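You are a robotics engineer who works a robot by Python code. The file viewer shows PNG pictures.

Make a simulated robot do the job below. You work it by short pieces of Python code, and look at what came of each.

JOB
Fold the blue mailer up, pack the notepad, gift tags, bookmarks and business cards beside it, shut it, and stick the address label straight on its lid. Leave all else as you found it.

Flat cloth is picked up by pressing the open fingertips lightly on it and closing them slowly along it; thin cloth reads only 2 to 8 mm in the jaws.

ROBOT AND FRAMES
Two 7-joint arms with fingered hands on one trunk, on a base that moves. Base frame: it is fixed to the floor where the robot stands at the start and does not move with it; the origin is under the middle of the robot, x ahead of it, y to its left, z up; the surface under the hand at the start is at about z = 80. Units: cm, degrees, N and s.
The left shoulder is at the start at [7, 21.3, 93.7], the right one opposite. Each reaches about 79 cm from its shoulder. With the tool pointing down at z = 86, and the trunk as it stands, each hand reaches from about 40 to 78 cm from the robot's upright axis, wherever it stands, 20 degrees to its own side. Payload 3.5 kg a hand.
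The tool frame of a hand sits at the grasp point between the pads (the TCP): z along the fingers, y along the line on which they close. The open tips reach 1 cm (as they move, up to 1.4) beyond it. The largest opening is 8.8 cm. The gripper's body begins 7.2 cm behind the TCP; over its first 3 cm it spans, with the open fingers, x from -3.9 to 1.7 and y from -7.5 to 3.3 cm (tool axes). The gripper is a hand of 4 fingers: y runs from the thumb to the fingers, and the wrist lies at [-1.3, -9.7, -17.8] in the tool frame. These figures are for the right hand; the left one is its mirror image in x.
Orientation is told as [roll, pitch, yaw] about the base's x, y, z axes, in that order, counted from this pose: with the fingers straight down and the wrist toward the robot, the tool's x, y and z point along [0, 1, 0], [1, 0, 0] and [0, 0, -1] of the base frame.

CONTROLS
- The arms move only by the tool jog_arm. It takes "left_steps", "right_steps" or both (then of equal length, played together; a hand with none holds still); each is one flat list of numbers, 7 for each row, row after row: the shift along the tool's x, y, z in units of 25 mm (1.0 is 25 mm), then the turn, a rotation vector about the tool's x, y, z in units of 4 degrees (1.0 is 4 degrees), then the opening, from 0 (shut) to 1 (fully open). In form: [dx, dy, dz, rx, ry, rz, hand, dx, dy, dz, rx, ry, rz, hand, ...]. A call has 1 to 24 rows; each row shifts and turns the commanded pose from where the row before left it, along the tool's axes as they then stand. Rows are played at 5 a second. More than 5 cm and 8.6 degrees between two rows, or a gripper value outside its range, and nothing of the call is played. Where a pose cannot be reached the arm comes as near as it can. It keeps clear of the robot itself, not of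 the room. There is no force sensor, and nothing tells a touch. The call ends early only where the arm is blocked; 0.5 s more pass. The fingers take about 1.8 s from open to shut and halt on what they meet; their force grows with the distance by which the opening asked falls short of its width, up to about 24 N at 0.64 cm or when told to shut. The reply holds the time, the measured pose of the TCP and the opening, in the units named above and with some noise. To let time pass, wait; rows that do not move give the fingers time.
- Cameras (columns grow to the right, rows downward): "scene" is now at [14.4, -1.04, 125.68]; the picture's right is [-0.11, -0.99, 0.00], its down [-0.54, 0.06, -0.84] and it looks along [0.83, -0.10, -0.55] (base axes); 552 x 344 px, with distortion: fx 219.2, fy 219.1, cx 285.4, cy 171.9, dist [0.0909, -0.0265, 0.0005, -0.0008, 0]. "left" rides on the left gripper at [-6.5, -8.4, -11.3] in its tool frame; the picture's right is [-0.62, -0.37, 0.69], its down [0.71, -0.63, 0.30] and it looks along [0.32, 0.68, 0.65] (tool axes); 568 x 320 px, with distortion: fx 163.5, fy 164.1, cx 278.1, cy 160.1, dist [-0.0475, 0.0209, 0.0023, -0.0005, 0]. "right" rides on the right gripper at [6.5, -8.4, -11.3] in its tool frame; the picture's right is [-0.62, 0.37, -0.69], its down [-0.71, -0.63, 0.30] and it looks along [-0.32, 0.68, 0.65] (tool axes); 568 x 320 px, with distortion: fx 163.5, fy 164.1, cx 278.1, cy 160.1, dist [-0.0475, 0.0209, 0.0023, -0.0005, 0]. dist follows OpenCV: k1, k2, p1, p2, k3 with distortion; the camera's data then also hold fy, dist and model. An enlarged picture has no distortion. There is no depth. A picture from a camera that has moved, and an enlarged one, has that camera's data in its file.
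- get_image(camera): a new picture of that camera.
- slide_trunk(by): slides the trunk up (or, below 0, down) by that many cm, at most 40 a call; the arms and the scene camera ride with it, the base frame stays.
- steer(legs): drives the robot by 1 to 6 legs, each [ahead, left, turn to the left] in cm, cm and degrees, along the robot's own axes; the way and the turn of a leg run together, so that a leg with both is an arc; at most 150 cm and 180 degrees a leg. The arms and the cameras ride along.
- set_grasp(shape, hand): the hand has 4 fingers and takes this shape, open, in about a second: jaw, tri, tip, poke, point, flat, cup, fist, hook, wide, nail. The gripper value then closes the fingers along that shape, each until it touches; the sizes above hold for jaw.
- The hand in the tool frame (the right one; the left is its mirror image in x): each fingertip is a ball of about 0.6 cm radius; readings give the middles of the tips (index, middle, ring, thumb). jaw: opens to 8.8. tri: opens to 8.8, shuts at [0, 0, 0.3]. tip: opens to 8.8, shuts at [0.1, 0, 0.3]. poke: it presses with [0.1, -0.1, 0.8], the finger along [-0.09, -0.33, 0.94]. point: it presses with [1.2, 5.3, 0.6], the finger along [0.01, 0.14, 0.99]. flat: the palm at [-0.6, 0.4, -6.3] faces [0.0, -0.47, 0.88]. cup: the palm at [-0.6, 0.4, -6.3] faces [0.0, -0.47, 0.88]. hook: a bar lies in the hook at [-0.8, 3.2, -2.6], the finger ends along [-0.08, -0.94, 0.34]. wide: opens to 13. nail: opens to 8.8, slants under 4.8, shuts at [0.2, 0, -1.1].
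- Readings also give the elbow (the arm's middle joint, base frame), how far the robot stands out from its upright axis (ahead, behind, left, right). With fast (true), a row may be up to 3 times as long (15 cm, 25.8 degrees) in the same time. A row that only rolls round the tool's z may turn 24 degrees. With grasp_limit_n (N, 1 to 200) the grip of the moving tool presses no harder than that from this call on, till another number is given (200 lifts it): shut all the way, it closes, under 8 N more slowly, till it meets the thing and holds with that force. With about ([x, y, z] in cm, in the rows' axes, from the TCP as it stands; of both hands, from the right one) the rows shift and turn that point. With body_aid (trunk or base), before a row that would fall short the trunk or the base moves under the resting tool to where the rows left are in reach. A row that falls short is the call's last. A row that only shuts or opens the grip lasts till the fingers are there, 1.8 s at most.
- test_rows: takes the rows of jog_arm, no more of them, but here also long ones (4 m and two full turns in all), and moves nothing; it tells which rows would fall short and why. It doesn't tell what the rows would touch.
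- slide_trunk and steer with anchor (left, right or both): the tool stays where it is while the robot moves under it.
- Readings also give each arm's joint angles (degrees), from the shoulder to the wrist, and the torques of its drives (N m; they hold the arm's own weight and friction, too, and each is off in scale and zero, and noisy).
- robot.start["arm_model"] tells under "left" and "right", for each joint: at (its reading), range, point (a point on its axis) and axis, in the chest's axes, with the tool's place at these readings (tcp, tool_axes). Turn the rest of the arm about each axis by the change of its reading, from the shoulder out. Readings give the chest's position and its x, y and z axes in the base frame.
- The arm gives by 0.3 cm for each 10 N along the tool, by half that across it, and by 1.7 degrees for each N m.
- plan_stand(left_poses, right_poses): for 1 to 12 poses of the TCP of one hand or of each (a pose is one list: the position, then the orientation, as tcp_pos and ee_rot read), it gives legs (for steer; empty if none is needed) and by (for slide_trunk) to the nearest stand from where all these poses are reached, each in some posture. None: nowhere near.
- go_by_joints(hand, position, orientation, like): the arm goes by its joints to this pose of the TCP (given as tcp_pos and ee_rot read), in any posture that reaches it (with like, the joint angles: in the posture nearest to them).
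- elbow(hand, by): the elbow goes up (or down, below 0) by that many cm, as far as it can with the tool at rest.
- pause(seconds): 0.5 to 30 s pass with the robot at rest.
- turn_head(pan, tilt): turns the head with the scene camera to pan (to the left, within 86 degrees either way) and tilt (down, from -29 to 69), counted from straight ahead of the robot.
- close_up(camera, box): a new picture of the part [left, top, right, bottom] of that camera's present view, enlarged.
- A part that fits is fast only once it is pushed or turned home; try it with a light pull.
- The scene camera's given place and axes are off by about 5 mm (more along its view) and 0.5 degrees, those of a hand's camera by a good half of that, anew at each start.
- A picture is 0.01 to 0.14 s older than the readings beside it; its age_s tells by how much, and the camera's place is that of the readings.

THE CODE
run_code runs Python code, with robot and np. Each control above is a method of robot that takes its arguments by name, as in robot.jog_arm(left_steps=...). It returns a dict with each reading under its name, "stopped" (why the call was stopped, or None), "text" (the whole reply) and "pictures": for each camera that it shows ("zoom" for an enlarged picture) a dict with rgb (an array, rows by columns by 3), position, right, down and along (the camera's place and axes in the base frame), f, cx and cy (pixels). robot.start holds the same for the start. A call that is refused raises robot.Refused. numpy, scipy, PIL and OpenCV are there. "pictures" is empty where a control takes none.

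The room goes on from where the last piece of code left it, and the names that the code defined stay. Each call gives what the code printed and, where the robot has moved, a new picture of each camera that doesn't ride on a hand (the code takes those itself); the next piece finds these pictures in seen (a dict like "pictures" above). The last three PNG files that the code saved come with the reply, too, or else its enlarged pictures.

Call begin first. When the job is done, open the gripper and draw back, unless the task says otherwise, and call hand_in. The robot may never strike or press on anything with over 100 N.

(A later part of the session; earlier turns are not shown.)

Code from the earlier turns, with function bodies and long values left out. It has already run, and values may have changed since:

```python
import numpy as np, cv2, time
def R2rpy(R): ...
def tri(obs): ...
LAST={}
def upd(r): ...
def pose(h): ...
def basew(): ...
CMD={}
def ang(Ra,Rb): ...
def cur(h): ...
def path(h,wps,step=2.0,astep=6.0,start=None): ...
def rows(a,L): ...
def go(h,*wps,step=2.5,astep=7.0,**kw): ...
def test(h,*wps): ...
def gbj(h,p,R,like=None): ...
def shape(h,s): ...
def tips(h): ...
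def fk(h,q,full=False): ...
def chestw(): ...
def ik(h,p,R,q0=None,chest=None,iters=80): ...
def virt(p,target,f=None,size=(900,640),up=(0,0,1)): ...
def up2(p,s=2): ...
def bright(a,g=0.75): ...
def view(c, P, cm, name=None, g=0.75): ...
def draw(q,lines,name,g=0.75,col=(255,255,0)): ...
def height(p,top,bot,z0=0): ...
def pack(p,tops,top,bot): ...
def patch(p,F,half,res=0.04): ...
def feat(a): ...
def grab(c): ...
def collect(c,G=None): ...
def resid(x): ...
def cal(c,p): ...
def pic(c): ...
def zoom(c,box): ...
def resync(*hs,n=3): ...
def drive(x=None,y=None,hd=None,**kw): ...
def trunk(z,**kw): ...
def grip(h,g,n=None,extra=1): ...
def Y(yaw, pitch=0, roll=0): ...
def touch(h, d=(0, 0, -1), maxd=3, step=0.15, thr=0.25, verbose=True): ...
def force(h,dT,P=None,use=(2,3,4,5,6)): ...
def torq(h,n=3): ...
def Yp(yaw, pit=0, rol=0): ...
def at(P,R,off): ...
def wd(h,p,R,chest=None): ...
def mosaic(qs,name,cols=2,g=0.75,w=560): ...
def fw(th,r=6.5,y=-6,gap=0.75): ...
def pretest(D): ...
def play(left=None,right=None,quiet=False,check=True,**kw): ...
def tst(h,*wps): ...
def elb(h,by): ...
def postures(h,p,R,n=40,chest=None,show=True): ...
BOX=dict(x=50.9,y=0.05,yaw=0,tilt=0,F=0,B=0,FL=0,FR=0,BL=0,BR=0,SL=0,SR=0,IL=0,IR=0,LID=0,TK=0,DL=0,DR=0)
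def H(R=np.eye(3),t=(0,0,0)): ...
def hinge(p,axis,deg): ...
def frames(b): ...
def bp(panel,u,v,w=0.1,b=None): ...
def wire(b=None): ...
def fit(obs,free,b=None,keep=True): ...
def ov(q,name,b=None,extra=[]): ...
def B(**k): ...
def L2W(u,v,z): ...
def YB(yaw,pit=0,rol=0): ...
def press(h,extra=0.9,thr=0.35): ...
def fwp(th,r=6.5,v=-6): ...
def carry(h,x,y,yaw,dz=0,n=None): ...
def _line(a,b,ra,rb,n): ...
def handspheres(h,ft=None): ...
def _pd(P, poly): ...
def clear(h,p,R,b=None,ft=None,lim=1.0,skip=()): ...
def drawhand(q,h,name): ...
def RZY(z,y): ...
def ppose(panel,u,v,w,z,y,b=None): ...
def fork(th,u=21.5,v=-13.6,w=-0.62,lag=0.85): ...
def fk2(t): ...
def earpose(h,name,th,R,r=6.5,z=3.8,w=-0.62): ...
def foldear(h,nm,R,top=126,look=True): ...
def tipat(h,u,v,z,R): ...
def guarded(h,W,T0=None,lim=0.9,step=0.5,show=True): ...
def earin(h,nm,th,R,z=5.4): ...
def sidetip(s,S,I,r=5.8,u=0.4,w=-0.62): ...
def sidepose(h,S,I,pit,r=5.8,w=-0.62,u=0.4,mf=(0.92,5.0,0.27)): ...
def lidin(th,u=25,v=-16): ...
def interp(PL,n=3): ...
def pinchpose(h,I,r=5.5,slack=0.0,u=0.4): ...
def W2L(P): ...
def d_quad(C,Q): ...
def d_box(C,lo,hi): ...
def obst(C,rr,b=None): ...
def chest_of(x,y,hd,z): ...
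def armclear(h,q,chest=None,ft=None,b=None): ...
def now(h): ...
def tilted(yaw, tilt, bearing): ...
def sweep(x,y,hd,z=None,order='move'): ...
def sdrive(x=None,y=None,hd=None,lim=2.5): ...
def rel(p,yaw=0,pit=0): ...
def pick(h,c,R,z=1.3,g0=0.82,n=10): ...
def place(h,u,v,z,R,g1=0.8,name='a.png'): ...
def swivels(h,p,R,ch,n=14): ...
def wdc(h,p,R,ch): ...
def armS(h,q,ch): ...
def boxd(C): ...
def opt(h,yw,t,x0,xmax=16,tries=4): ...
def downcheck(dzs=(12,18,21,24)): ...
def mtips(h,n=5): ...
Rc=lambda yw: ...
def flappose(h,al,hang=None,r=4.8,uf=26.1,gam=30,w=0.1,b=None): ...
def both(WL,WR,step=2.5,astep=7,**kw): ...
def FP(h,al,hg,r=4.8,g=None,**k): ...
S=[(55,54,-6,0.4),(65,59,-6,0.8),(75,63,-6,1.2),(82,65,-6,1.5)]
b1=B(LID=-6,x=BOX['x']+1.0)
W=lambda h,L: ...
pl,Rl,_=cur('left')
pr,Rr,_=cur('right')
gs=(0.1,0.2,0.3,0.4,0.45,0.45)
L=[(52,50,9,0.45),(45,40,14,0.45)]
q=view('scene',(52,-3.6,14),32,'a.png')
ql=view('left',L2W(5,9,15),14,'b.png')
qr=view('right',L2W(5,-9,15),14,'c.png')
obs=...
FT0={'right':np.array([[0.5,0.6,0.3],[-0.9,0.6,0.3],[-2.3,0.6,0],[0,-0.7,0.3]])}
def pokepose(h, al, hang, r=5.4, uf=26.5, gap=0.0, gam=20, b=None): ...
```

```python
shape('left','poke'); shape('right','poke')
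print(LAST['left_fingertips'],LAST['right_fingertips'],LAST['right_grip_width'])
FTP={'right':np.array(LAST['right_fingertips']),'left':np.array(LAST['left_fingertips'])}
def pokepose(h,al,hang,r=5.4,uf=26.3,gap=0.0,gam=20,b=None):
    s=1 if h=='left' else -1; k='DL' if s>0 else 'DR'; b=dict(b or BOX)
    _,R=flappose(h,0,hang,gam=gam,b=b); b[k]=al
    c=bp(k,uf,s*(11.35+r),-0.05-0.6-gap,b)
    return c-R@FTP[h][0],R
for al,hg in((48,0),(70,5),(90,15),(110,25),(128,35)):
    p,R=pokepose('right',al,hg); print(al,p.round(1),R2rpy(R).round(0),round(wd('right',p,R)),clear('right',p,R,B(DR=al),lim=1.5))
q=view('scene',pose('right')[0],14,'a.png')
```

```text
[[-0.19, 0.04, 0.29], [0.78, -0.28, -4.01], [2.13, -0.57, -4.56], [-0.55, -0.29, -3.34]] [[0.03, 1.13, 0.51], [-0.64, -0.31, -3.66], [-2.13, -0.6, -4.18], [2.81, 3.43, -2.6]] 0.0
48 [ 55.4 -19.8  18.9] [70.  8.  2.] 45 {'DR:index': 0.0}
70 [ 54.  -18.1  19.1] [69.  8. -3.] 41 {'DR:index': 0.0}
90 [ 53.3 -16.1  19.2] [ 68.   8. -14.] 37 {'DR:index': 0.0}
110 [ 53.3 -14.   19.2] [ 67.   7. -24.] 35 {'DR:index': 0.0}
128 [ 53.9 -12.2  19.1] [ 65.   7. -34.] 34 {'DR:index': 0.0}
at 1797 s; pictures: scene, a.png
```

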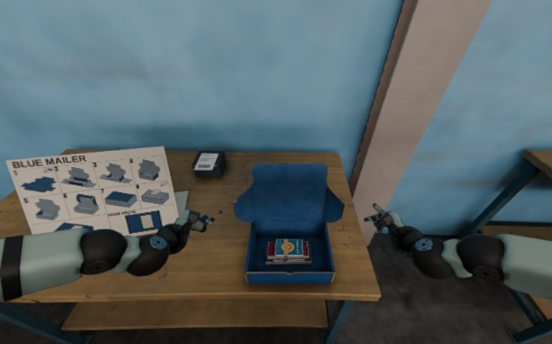

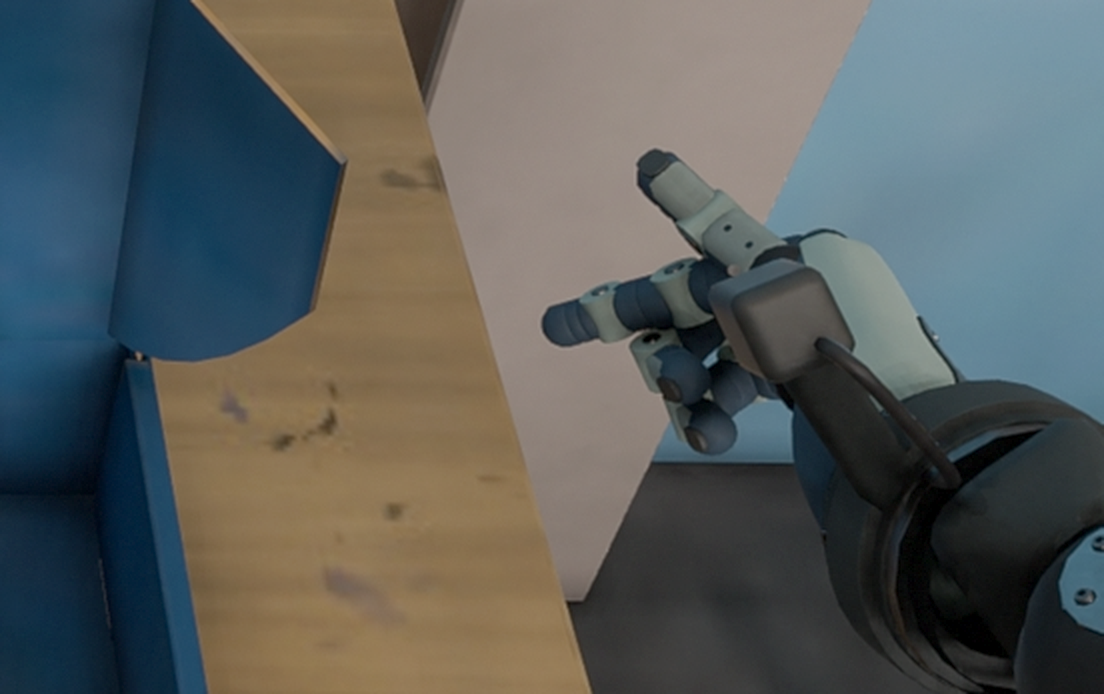

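```python
upd(robot.pause(seconds=1.5)); print(LAST['left_fingertips'],LAST['right_fingertips'])
assert LAST['right_fingertips'][3][1]<1
FTP={'right':np.array([[0.15,0.05,0.28]]+LAST['right_fingertips'][1:]),'left':np.array([[-0.15,0.05,0.28]]+LAST['left_fingertips'][1:])}
W=lambda h,L,**k:[pokepose(h,a,h_,gap=gp,**k)+(None,) for a,h_,gp in L]
L=[(48,10,6),(46,0,1.5)]
both(W('left',L),W('right',L),step=2,quiet=True)
L=[(48,0,0),(60,2,0),(72,6,0),(84,12,0),(95,17,0)]
both(W('left',L),W('right',L),step=0.6,astep=3)
q=view('scene',(52,-3.6,14),32,None); ov(q,'a.png',B(DL=95,DR=95))
```

```text
[[-0.19, 0.04, 0.29], [0.78, -0.28, -4.01], [2.13, -0.57, -4.56], [-0.55, -0.29, -3.34]] [[0.39, -0.87, -0.09], [-0.8, -0.26, -3.88], [-2.03, -0.55, -4.58], [1.33, 0.59, -3.3]]
left at [53.69  8.2  18.97] err [0.04 0.13 0.12] aerr 0.1 w 0.0 J [102.4, 54.0, 43.4, 114.2, -15.2, 20.6, -6.9] T [0.66, -1.24, -0.31, -0.01]
right at [ 54.3  -15.77  18.91] err [-0.03 -0.02  0.06] aerr 0.3 w 0.0 J [107.1, 54.3, 36.4, 112.4, -18.4, 15.5, -6.0] T [-0.6, -0.99, -0.1, 0.05]
at 1803 s; pictures: scene, a.png
```

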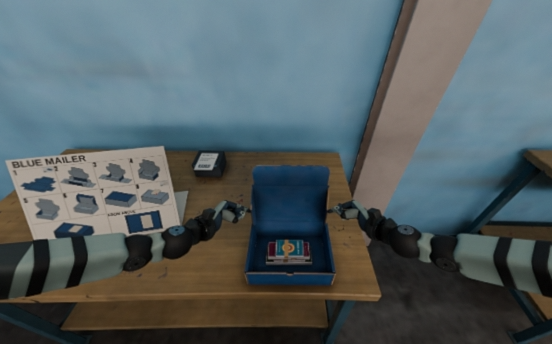

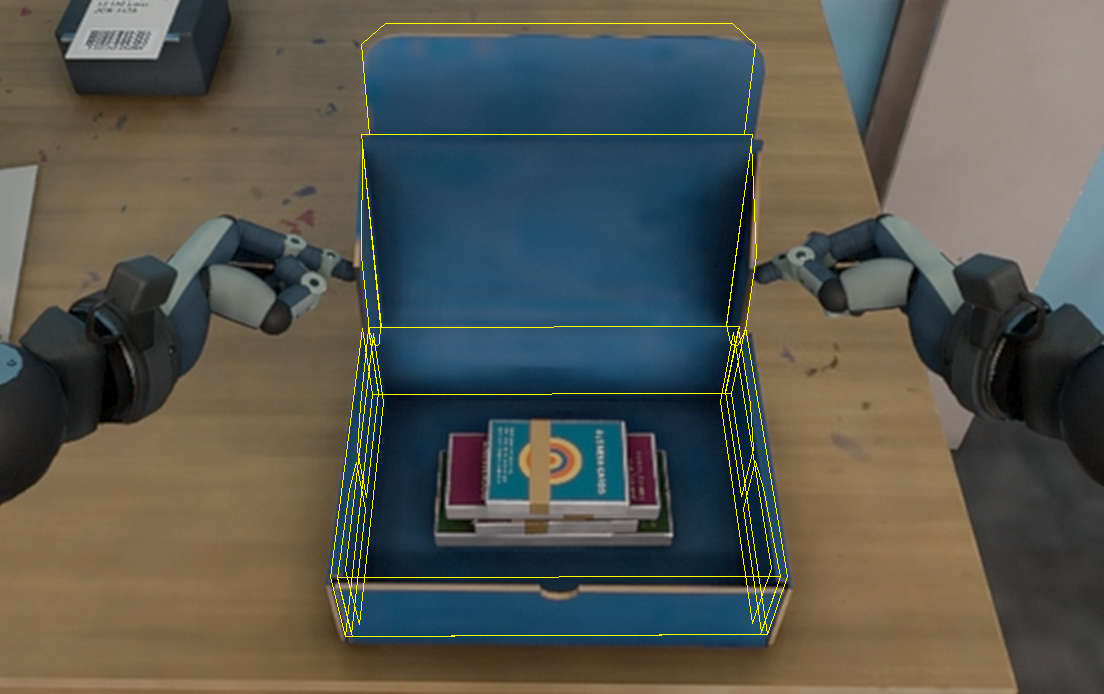

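```python
BOX.update(DL=93,DR=95)
fit([(q,'LID',31.9,-11.5,(763,141)),(q,'SL',-8.2,20.4,(327,585)),(q,'SR',-8.2,-20.4,(793,586)),(q,'base',-8.2,12.6,(342,643)),(q,'base',-8.2,-12.6,(773,644)),(q,'TK',39.3,0,(566,37))],['x','y','yaw','LID'])
L=[(104,22,0),(114,28,0),(123,33,0)]
both(W('left',L,r=5.0),W('right',L,r=5.0),step=0.5,astep=3)
q=view('scene',(52,-3.6,14),32,None); ov(q,'a.png',B(DL=123,DR=123))
ql=view('left',L2W(5,8,17),12); ov(ql,'b.png',B(DL=123,DR=123))
```

```text
{'x': 49.39, 'y': -4.12, 'yaw': 1.14, 'LID': -7.01} res [4.4 3.9 2.3 4.  2.6 3.4]
left at [53.78  5.62 18.69] err [-0.08  0.16  0.02] aerr 0.2 w 0.0 J [98.3, 45.5, 47.2, 120.8, -15.7, 51.0, -2.8] T [0.54, -1.22, -0.18, -0.06]
right at [ 54.05 -13.53  18.84] err [-0.18 -0.02  0.17] aerr 0.4 w 0.0 J [102.3, 48.4, 42.0, 121.3, -17.4, 46.8, -2.9] T [0.93, -0.71, -0.2, 0.05]
at 1805 s; pictures: scene, a.png, b.png
```

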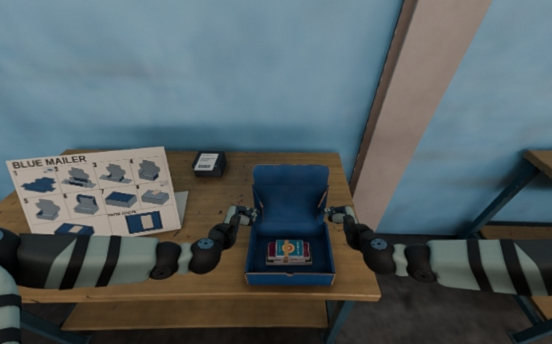

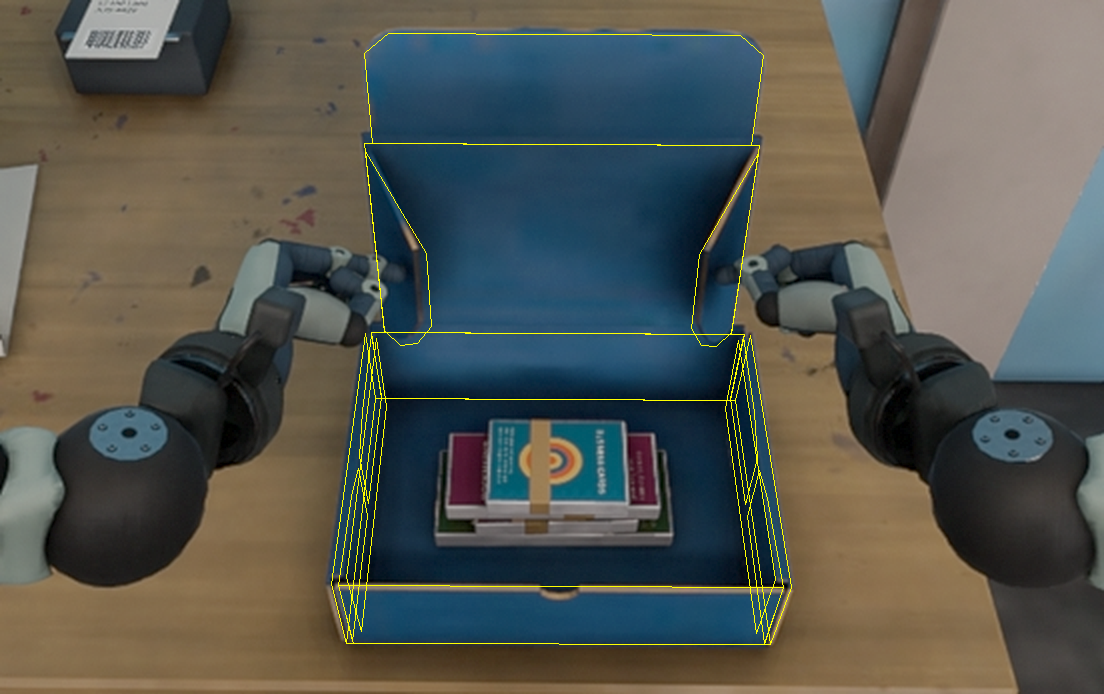

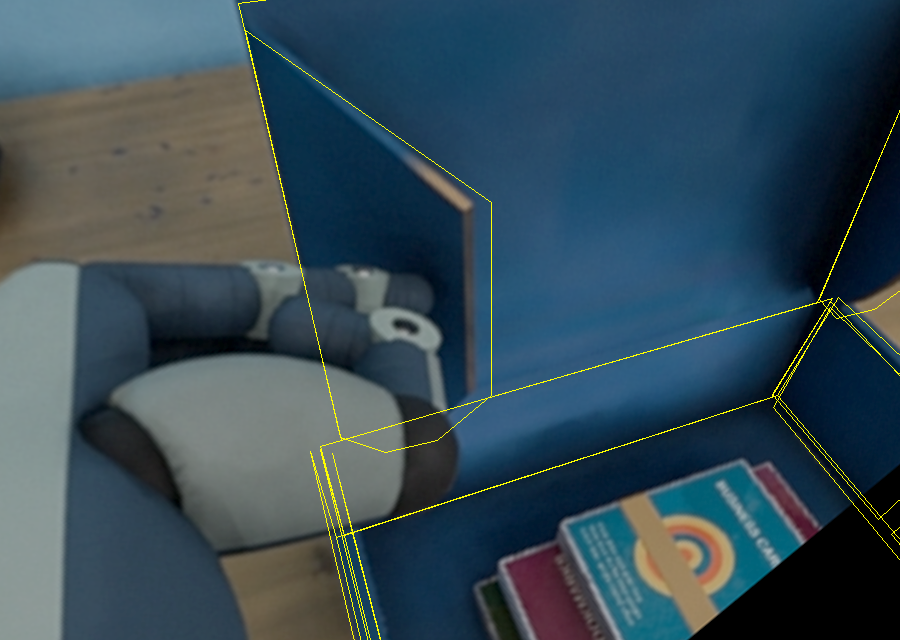

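```python
both(W('left',[(131,36,0)],r=5.0),W('right',[(127,36,0)],r=5.0),step=0.4,astep=3)
L=[(110,28,0),(90,20,0),(75,15,1.0),(70,15,5)]
both(W('left',L,r=5.0),W('right',L,r=5.0),step=0.8,astep=4,quiet=True)
q=view('scene',(52,-3.6,14),26,'a.png')
ql=view('left',L2W(4,11,15),12,'b.png'); qr=view('right',L2W(4,-11,15),12,'c.png')
```

```text
left at [54.08  4.82 18.58] err [-0.11 -0.02 -0.05] aerr 0.2 w 0.0 J [97.6, 42.8, 49.1, 120.6, -12.0, 56.2, 1.2] T [0.26, -1.1, -0.12, 0.03]
right at [ 54.3  -13.12  18.81] err [-0.08  0.06  0.16] aerr 0.2 w 0.0 J [101.5, 46.3, 43.2, 121.7, -16.3, 52.4, -0.9] T [0.61, -0.72, -0.23, -0.03]
at 1810 s; pictures: scene, a.png, b.png, c.png
```

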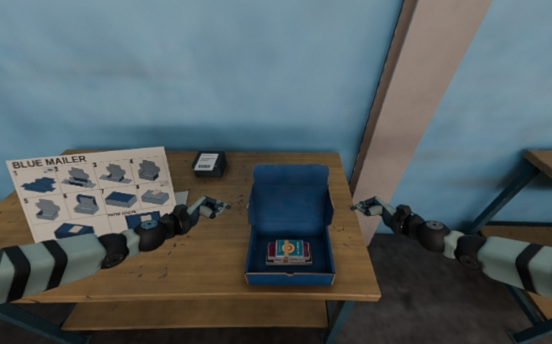

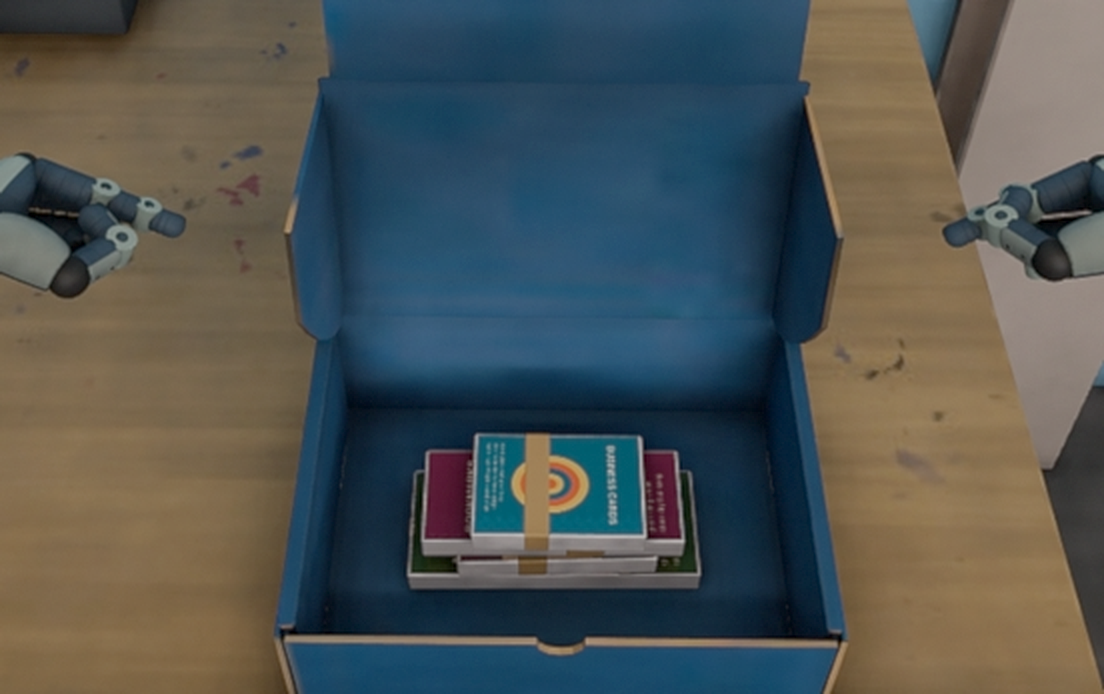

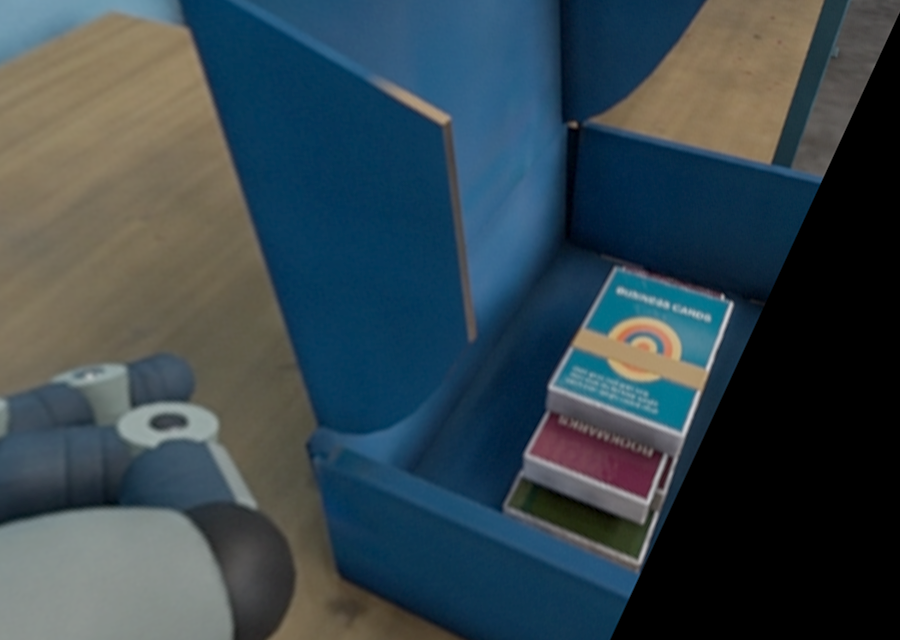

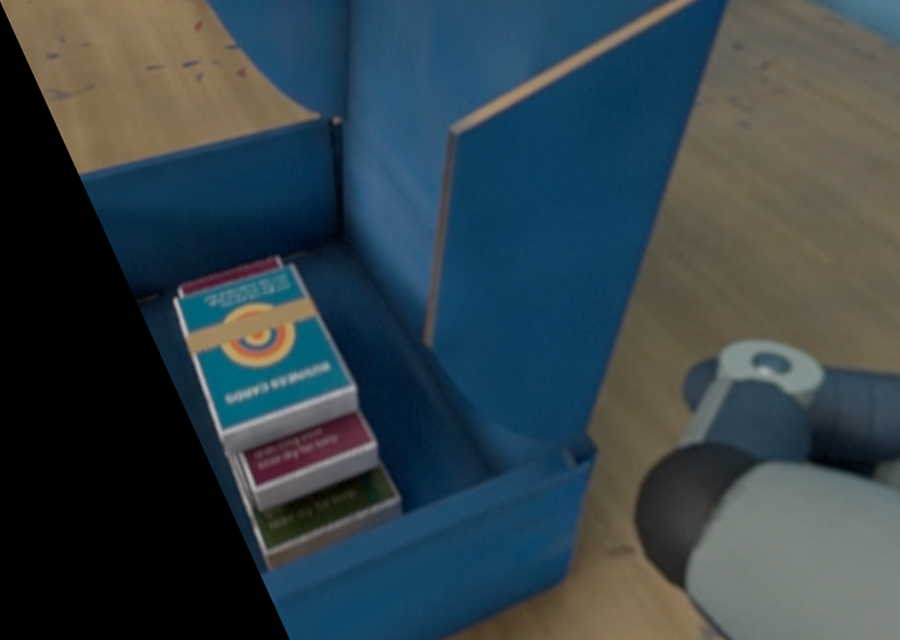

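```python
BOX.update(DL=85,DR=85)
obs=[(q,'DL',29,18.45,(287,233)),(q,'DR',29,-18.45,(840,238)),(ql,'DL',29,18.45,(448,121)),(qr,'DR',29,-18.45,(453,131)),(ql,'DL',23.2,18.45,(473,340)),(qr,'DR',23.2,-18.45,(428,345)),
(q,'LID',32.2,11.5,(318,79)),(q,'LID',32.2,-11.5,(809,83)),(q,'SL',-8.2,20.4,(277,633)),(q,'SR',-8.2,-20.4,(846,640))]
fit(obs,['x','y','yaw','LID','DL','DR'])
ov(q,'a.png'); ov(ql,'b.png')
print(W2L(tri([(q,(287,233)),(ql,(448,121))])[0]),W2L(tri([(q,(840,238)),(qr,(453,131))])[0]))
```

```text
{'x': 49.72, 'y': -4.06, 'yaw': 0.96, 'LID': -8.0, 'DL': 82.29, 'DR': 80.46} res [2.1 8.6 2.7 5.2 4.5 5.5 0.8 0.5 4.7 7.4]
[ 3.06 12.24 21.7 ] [  3.23 -12.21  21.46]
at 1810 s; pictures: a.png, b.png
```

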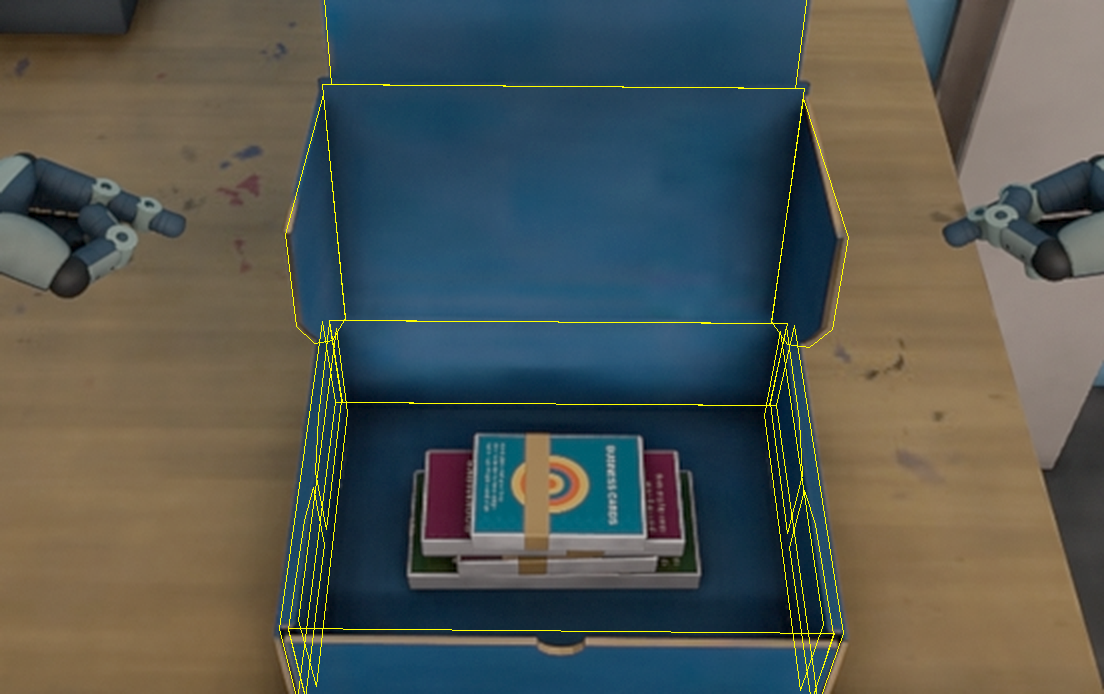

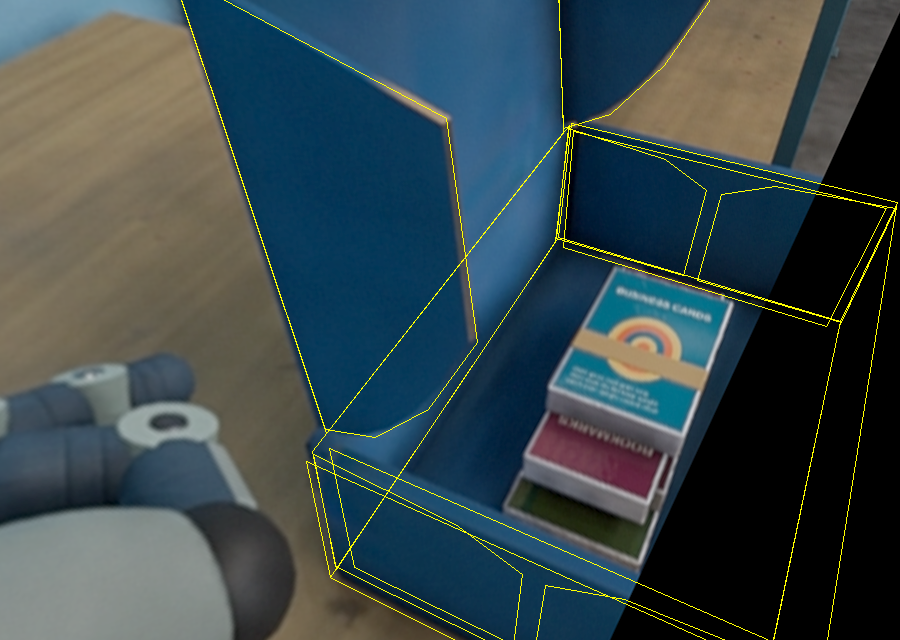

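```python
bprev=B(x=49.39,y=-4.12,yaw=1.14,LID=-7.01)
L=[(78,15,0.6),(95,20,0),(110,28,0),(124,34,0)]
both(W('left',L,r=5.0,b=bprev),W('right',L,r=5.0,b=bprev),step=0.7,astep=4,quiet=True)
both(W('left',[(137,38,0)],r=5.0,b=bprev),W('right',[(133,38,0)],r=5.0,b=bprev),step=0.4,astep=3)
q0=view('scene',(52,-3.6,14),26,None); ov(q0,'b.png',B(DL=130,DR=130))
L=[(110,28,0),(90,20,0),(75,15,1.0),(70,15,5)]
both(W('left',L,r=5.0),W('right',L,r=5.0),step=0.8,astep=4,quiet=True)
q=view('scene',(52,-3.6,14),26,None); ov(q,'a.png',B(DL=90,DR=90))
```

```text
left at [54.52  4.4  18.72] err [ 0.02 -0.    0.13] aerr 0.3 w 0.0 J [97.2, 40.9, 50.7, 119.9, -8.3, 59.2, 5.6] T [0.16, -0.92, -0.05, -0.01]
right at [ 54.65 -12.76  18.8 ] err [ 0.02 -0.04  0.18] aerr 0.4 w 0.0 J [101.7, 44.0, 44.0, 121.5, -13.0, 56.0, 3.9] T [0.65, -0.75, -0.14, 0.01]
at 1819 s; pictures: scene, b.png, a.png
```

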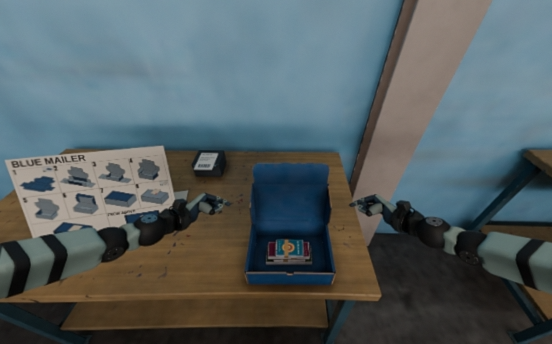

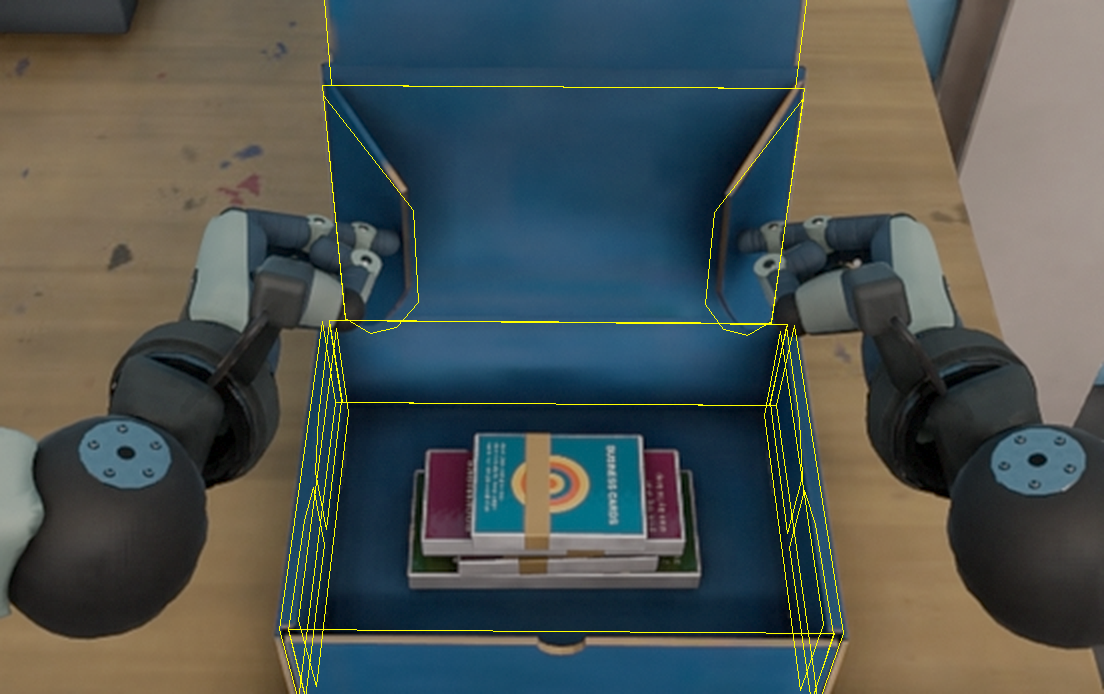

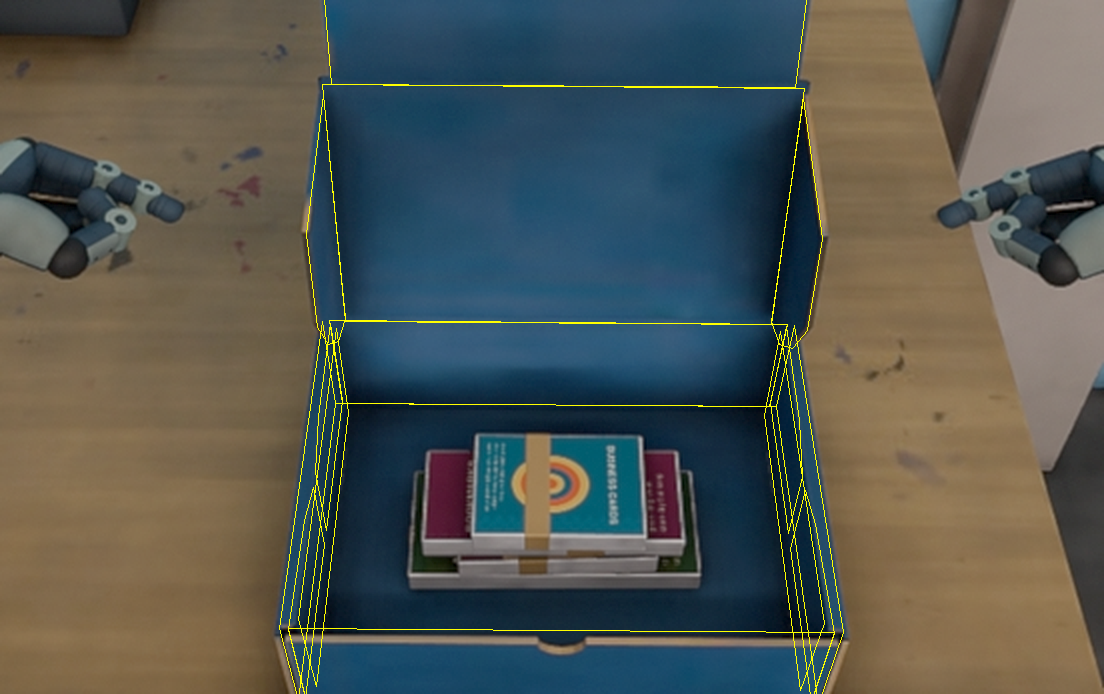

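```python
BOX.update(DL=89,DR=89)
p,R,g=cur('right'); pl,Rl,_=cur('left')
both([(pl+[-4,6,0],None,None)],[(p+[-3,-4,6],None,None)],quiet=True)
shape('right','jaw'); grip('right',0.45,extra=3)
def tuckpose(be,hang=None,r=5.2,v=0.6,b=None):
    b=dict(b or BOX); hang=be if hang is None else hang
    b['TK']=be; p=bp('TK',31.9+r,v,0.1,b); b['TK']=hang
    _,R=ppose('TK',31.9+r,v,0.1,(-1,0,0),(0,0,-1),b)
    return p-R@[0,0,0.3],R
S=[(0,8,11),(0,8,5.2),(15,25,5.2),(40,48,5.2),(70,70,5.2),(105,88,5.2)]
Wp=[((52,-22,36),Yp(10),0.45)]+[tuckpose(*s)+(0.45,) for s in S]
print(tst('right',*Wp))
for s in S: p,R=tuckpose(*s); print(s,p.round(1),R2rpy(R).round(0),round(wd('right',p,R)),clear('right',p,R,B(TK=s[0]),ft=FT0['right'],lim=2,skip=('TK',)))
go('right',*Wp[:2])
q=view('scene',(55,-3.6,22),26,None); ov(q,'a.png')
qr=view('right',bp('TK',36,0),16); ov(qr,'b.png')
```

```text
right w 3.95
(False, 'right hand would fall short: row 22, 23, 24 (row 22: joint 5 at its end (1 is at the shoulder); short by 1.7 cm and 14.0 degrees; another posture of the arm reaches the last pose; with body_aid the robot looks for a place from which the rows are in reach) (of 24)')
(0, 8, 11) [61.6 -3.3 34.8] [-0.  0.  1.] 51 {}
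(0, 8, 5.2) [60.8 -3.3 29.1] [-0.  0.  1.] 49 {}
(15, 25, 5.2) [59.4 -3.3 29.1] [  0. -17.   1.] 43 {}
(40, 48, 5.2) [57.2 -3.3 28.3] [  0. -40.   1.] 38 {}
(70, 70, 5.2) [55.3 -3.4 26.2] [  0. -62.   1.] 37 {}
(105, 88, 5.2) [54.7 -3.4 23.1] [ -0. -80.   1.] 42 {}
right at [61.73 -3.17 35.  ] err [0.09 0.09 0.16] aerr 0.3 w 3.91 J [135.8, -7.6, 41.1, 66.1, 45.0, -26.1, -9.2] T [-6.34, -0.12, 0.3, 0.07]
at 1828 s; pictures: scene, a.png, b.png
```

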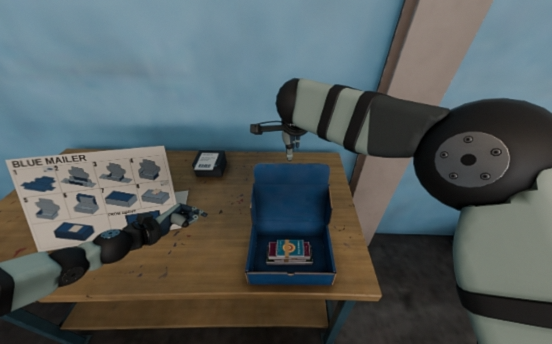

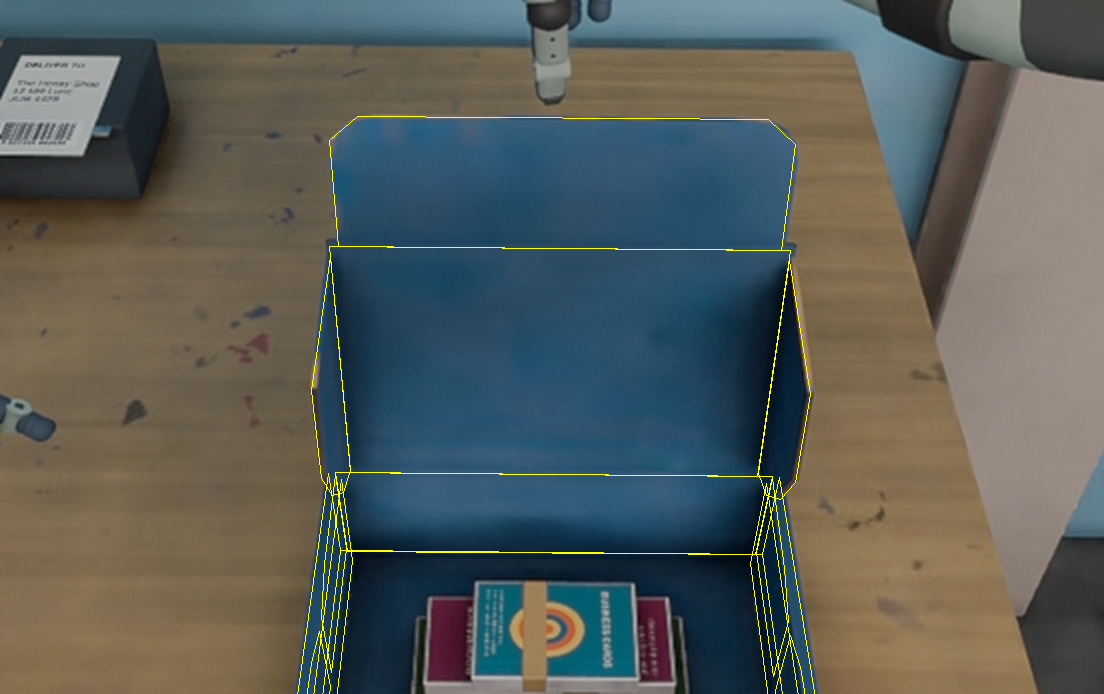

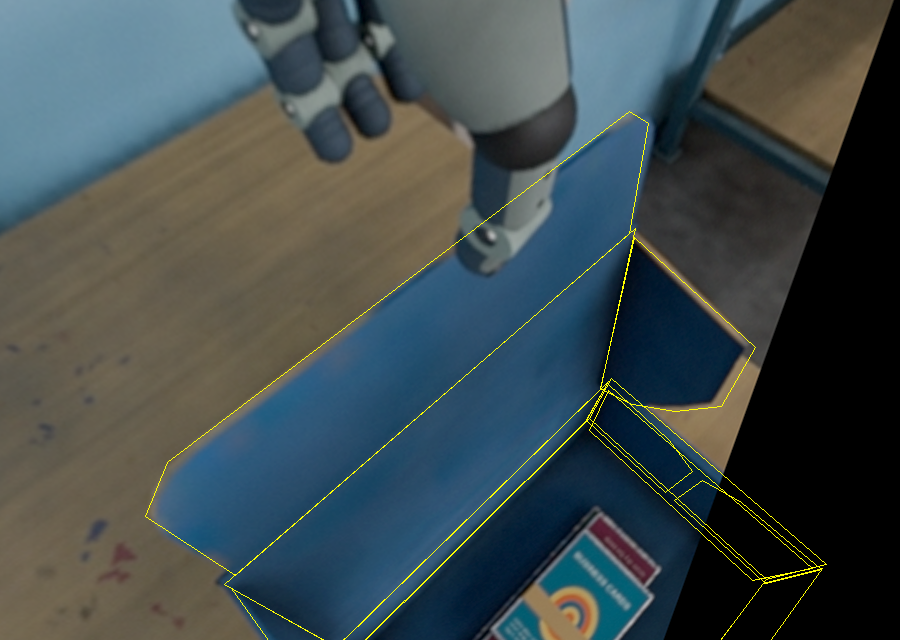

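```python
def tuckpose(be,hang=None,r=5.2,v=0.6,gam=0,b=None):
    b=dict(b or BOX); hang=be if hang is None else hang
    b['TK']=be; p=bp('TK',31.9+r,v,0.1,b); b['TK']=hang
    _,R=ppose('TK',31.9+r,v,0.1,(-np.cos(np.radians(gam)),np.sin(np.radians(gam)),0),(0,0,-1),b)
    return p-R@[0,0,0.3],R
for gam in (15,25,35):
    for v in (0,-3):
        Wp=[tuckpose(*s,gam=gam,v=v)+(0.45,) for s in S]
        print(gam,v,tst('right',*Wp)[1][:160])
postures('right',*tuckpose(*S[-1],gam=25),n=20);
```

```text
15 0 every row is in reach (of 20)
15 -3 right hand would fall short: row 20 (row 20: joint 6 at its end (1 is at the shoulder); short by 0.4 cm and 2.0 degrees; another posture of the arm reaches the 
25 0 every row is in reach (of 21)
25 -3 every row is in reach (of 21)
35 0 every row is in reach (of 22)
35 -3 every row is in reach (of 22)
[  32.   26.  106.  100.  -54.   -1. -147.] m 25 elb [ 22. -35.  17.]
[  48.   27.   82.   96.  -73.    9. -139.] m 11 elb [ 27. -35.  21.]
at 1828 s; pictures: scene
```

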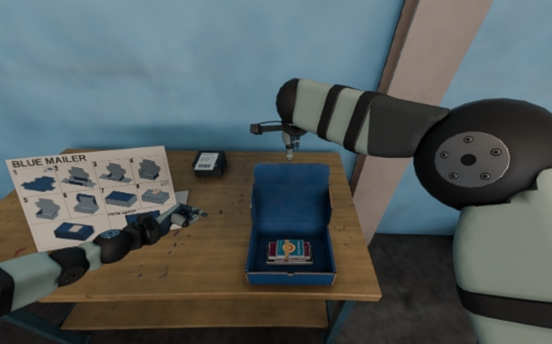

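```python
shape('right','tri'); upd(robot.pause(seconds=1)); 
TP=lambda be,hg,r=5.2,g=None,**k: tuckpose(be,hg,r,v=0,gam=28,**k)+(g,)
go('right',TP(0,0,11,0.45),quiet=True); grip('right',0.45,extra=3)
go('right',TP(0,0,5.2,0.45),step=1.2)
p,R,_=cur('right')
play(right=[(p,R,g) for g in (0.36,0.28,0.2,0.13,0.07,0,0)],grasp_limit_n=14); print(LAST['right_fingertips'])
go('right',TP(3,12,g=0),TP(12,24,g=0),TP(26,38,g=0),TP(45,52,g=0),step=0.6,astep=4)
q=view('scene',(54,-3.6,18),32,None); ov(q,'a.png',B(TK=45))
ql=view('left',bp('LID',30,4),20); ov(ql,'b.png',B(TK=45))
```

```text
right w 3.93
right at [60.84 -3.87 29.86] err [-0.04  0.14  0.8 ] aerr 0.6 w 3.93 J [124.8, 15.5, 52.3, 79.0, 32.9, -16.5, -2.2] T [-1.58, 0.38, -0.37, 0.03]
right at [60.88 -4.02 29.68] err [ 0.   -0.    0.62] aerr 0.4 w 0.64 J [124.6, 15.9, 52.4, 79.3, 32.5, -16.5, -2.1] T [-2.4, 0.01, -0.09, 0.03]
[[0.71, 0.59, 0.21], [-0.83, 0.6, 0.08], [-2.12, -0.31, -5.47], [0.06, -0.44, 0.17]]
right at [56.68 -4.11 28.82] err [-0.12 -0.03  0.83] aerr 0.7 w 0.58 J [122.2, 21.7, 32.9, 118.1, -24.5, 59.8, -43.5] T [-0.54, 0.26, -0.27, 0.23]
at 1842 s; pictures: scene, a.png, b.png
```

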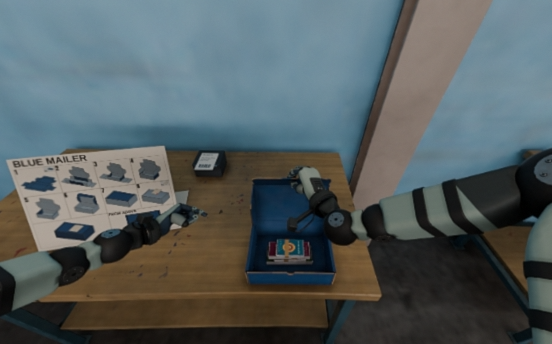

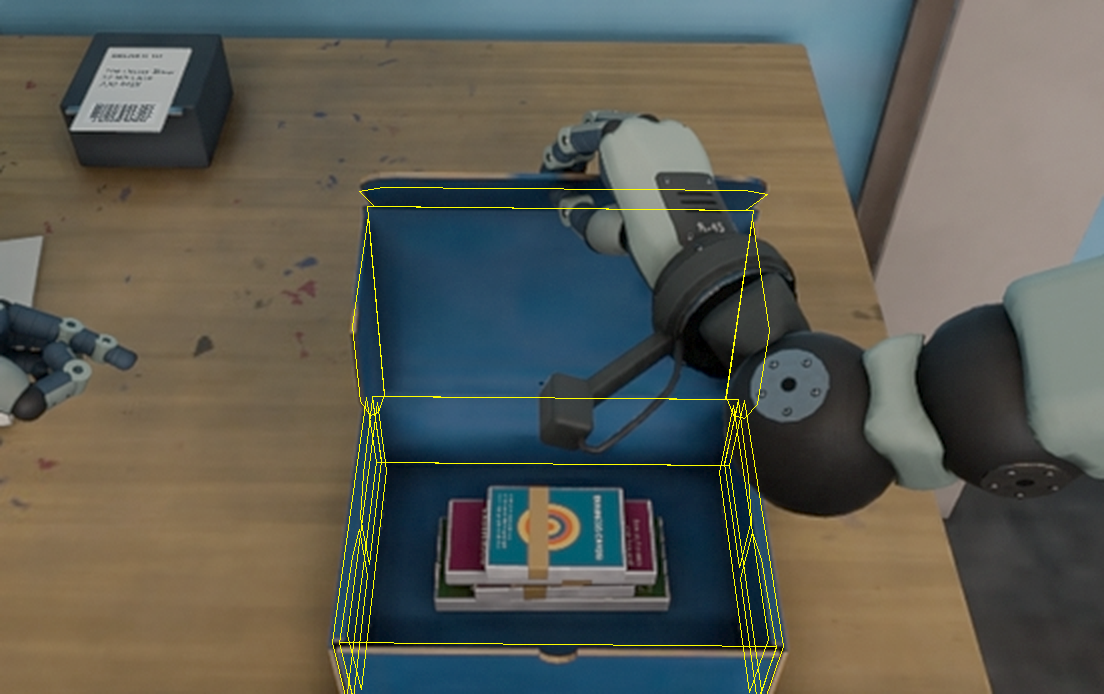

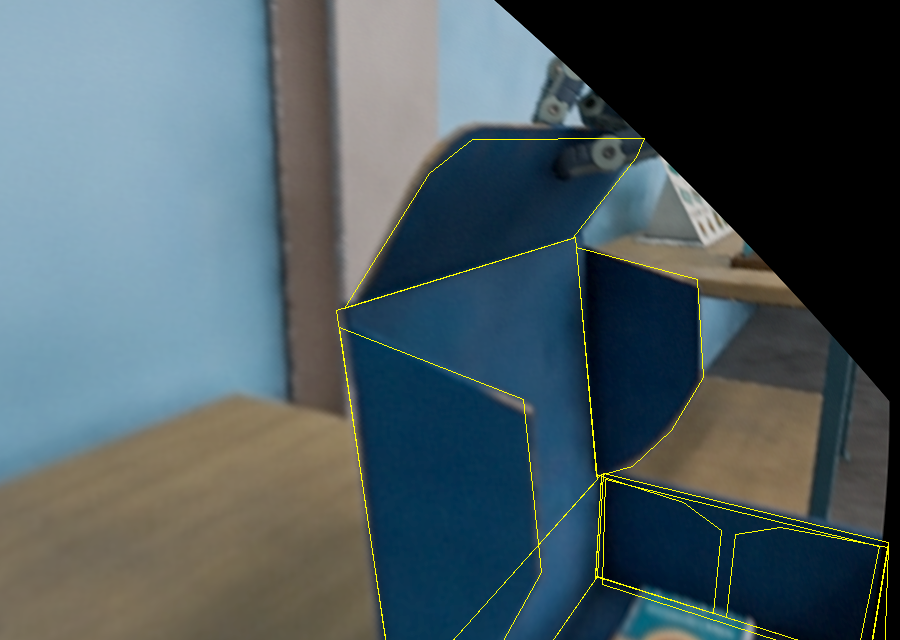

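```python
CMD['right']=(CMD['right'][0]+[0,0,0.72],CMD['right'][1])
go('right',TP(55,58,5.9,0),TP(70,68,5.9,0),TP(85,78,5.9,0),TP(100,86,5.9,0),step=0.6,astep=3)
now('right')
q=view('scene',(54,-3.6,18),32,None); ov(q,'a.png',B(TK=100))
ql=view('left',bp('LID',28,4),20); ov(ql,'b.png',B(TK=100))
```

```text
right at [53.93 -3.89 23.32] err [-0.04  0.23 -0.18] aerr 0.5 w 0.48 J [61.0, 26.4, 62.8, 97.5, -84.4, 16.8, -132.1] T [0.41, -0.31, 0.57, 0.04]
right arm/hand clearance {'box': 5.6} {'box': 5.1}
at 1845 s; pictures: scene, a.png, b.png
```

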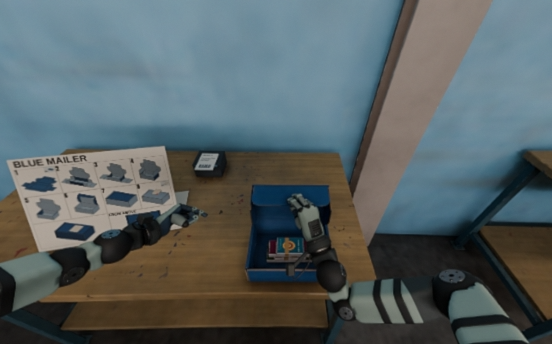

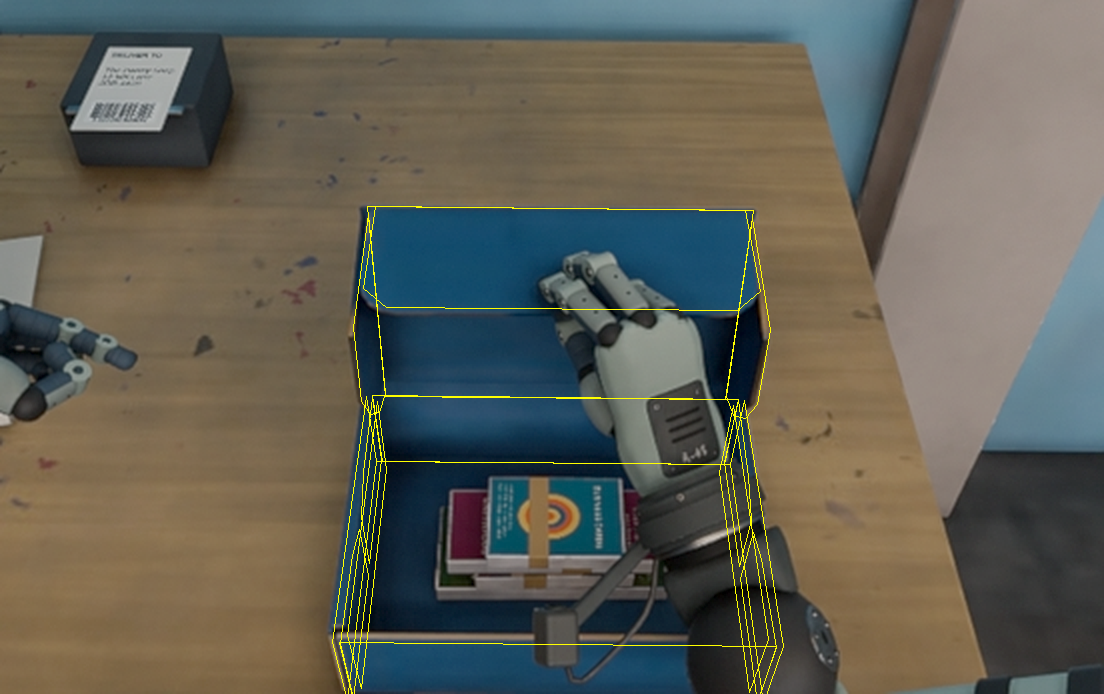

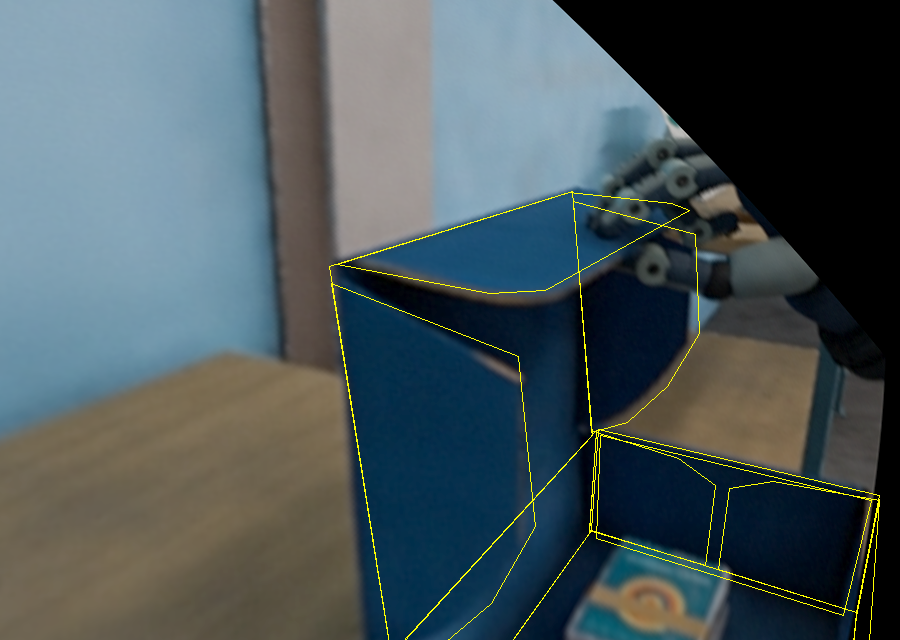

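```python
go('right',TP(85,78,5.9,0),TP(68,66,5.9,0),step=0.8,astep=3,quiet=True)
p,R,_=cur('right')
play(right=[(p,R,g) for g in (0.1,0.2,0.3,0.4,0.45,0.45)],quiet=True)
go('right',TP(66,64,12,0.45),step=1.5)
go('right',(cur('right')[0]+[-2,-14,2],None,None)); now('right')
q=view('scene',(54,-3.6,16),30,'a.png')
ql=view('left',bp('LID',26,4),20,'b.png')
```

```text
right at [49.77 -4.24 29.56] err [ 0.04 -0.04 -0.59] aerr 0.4 w 3.89 J [67.7, 35.7, 74.9, 130.6, -72.8, 48.2, -142.2] T [2.27, -0.38, -0.5, 0.07]
right at [ 47.73 -18.41  31.81] err [ 0.01 -0.21 -0.34] aerr 0.3 w 3.89 J [82.6, 74.6, 65.0, 142.1, -46.9, 32.6, -111.2] T [1.94, -0.67, -0.25, 0.15]
right arm/hand clearance {} {}
at 1853 s; pictures: scene, a.png, b.png
```

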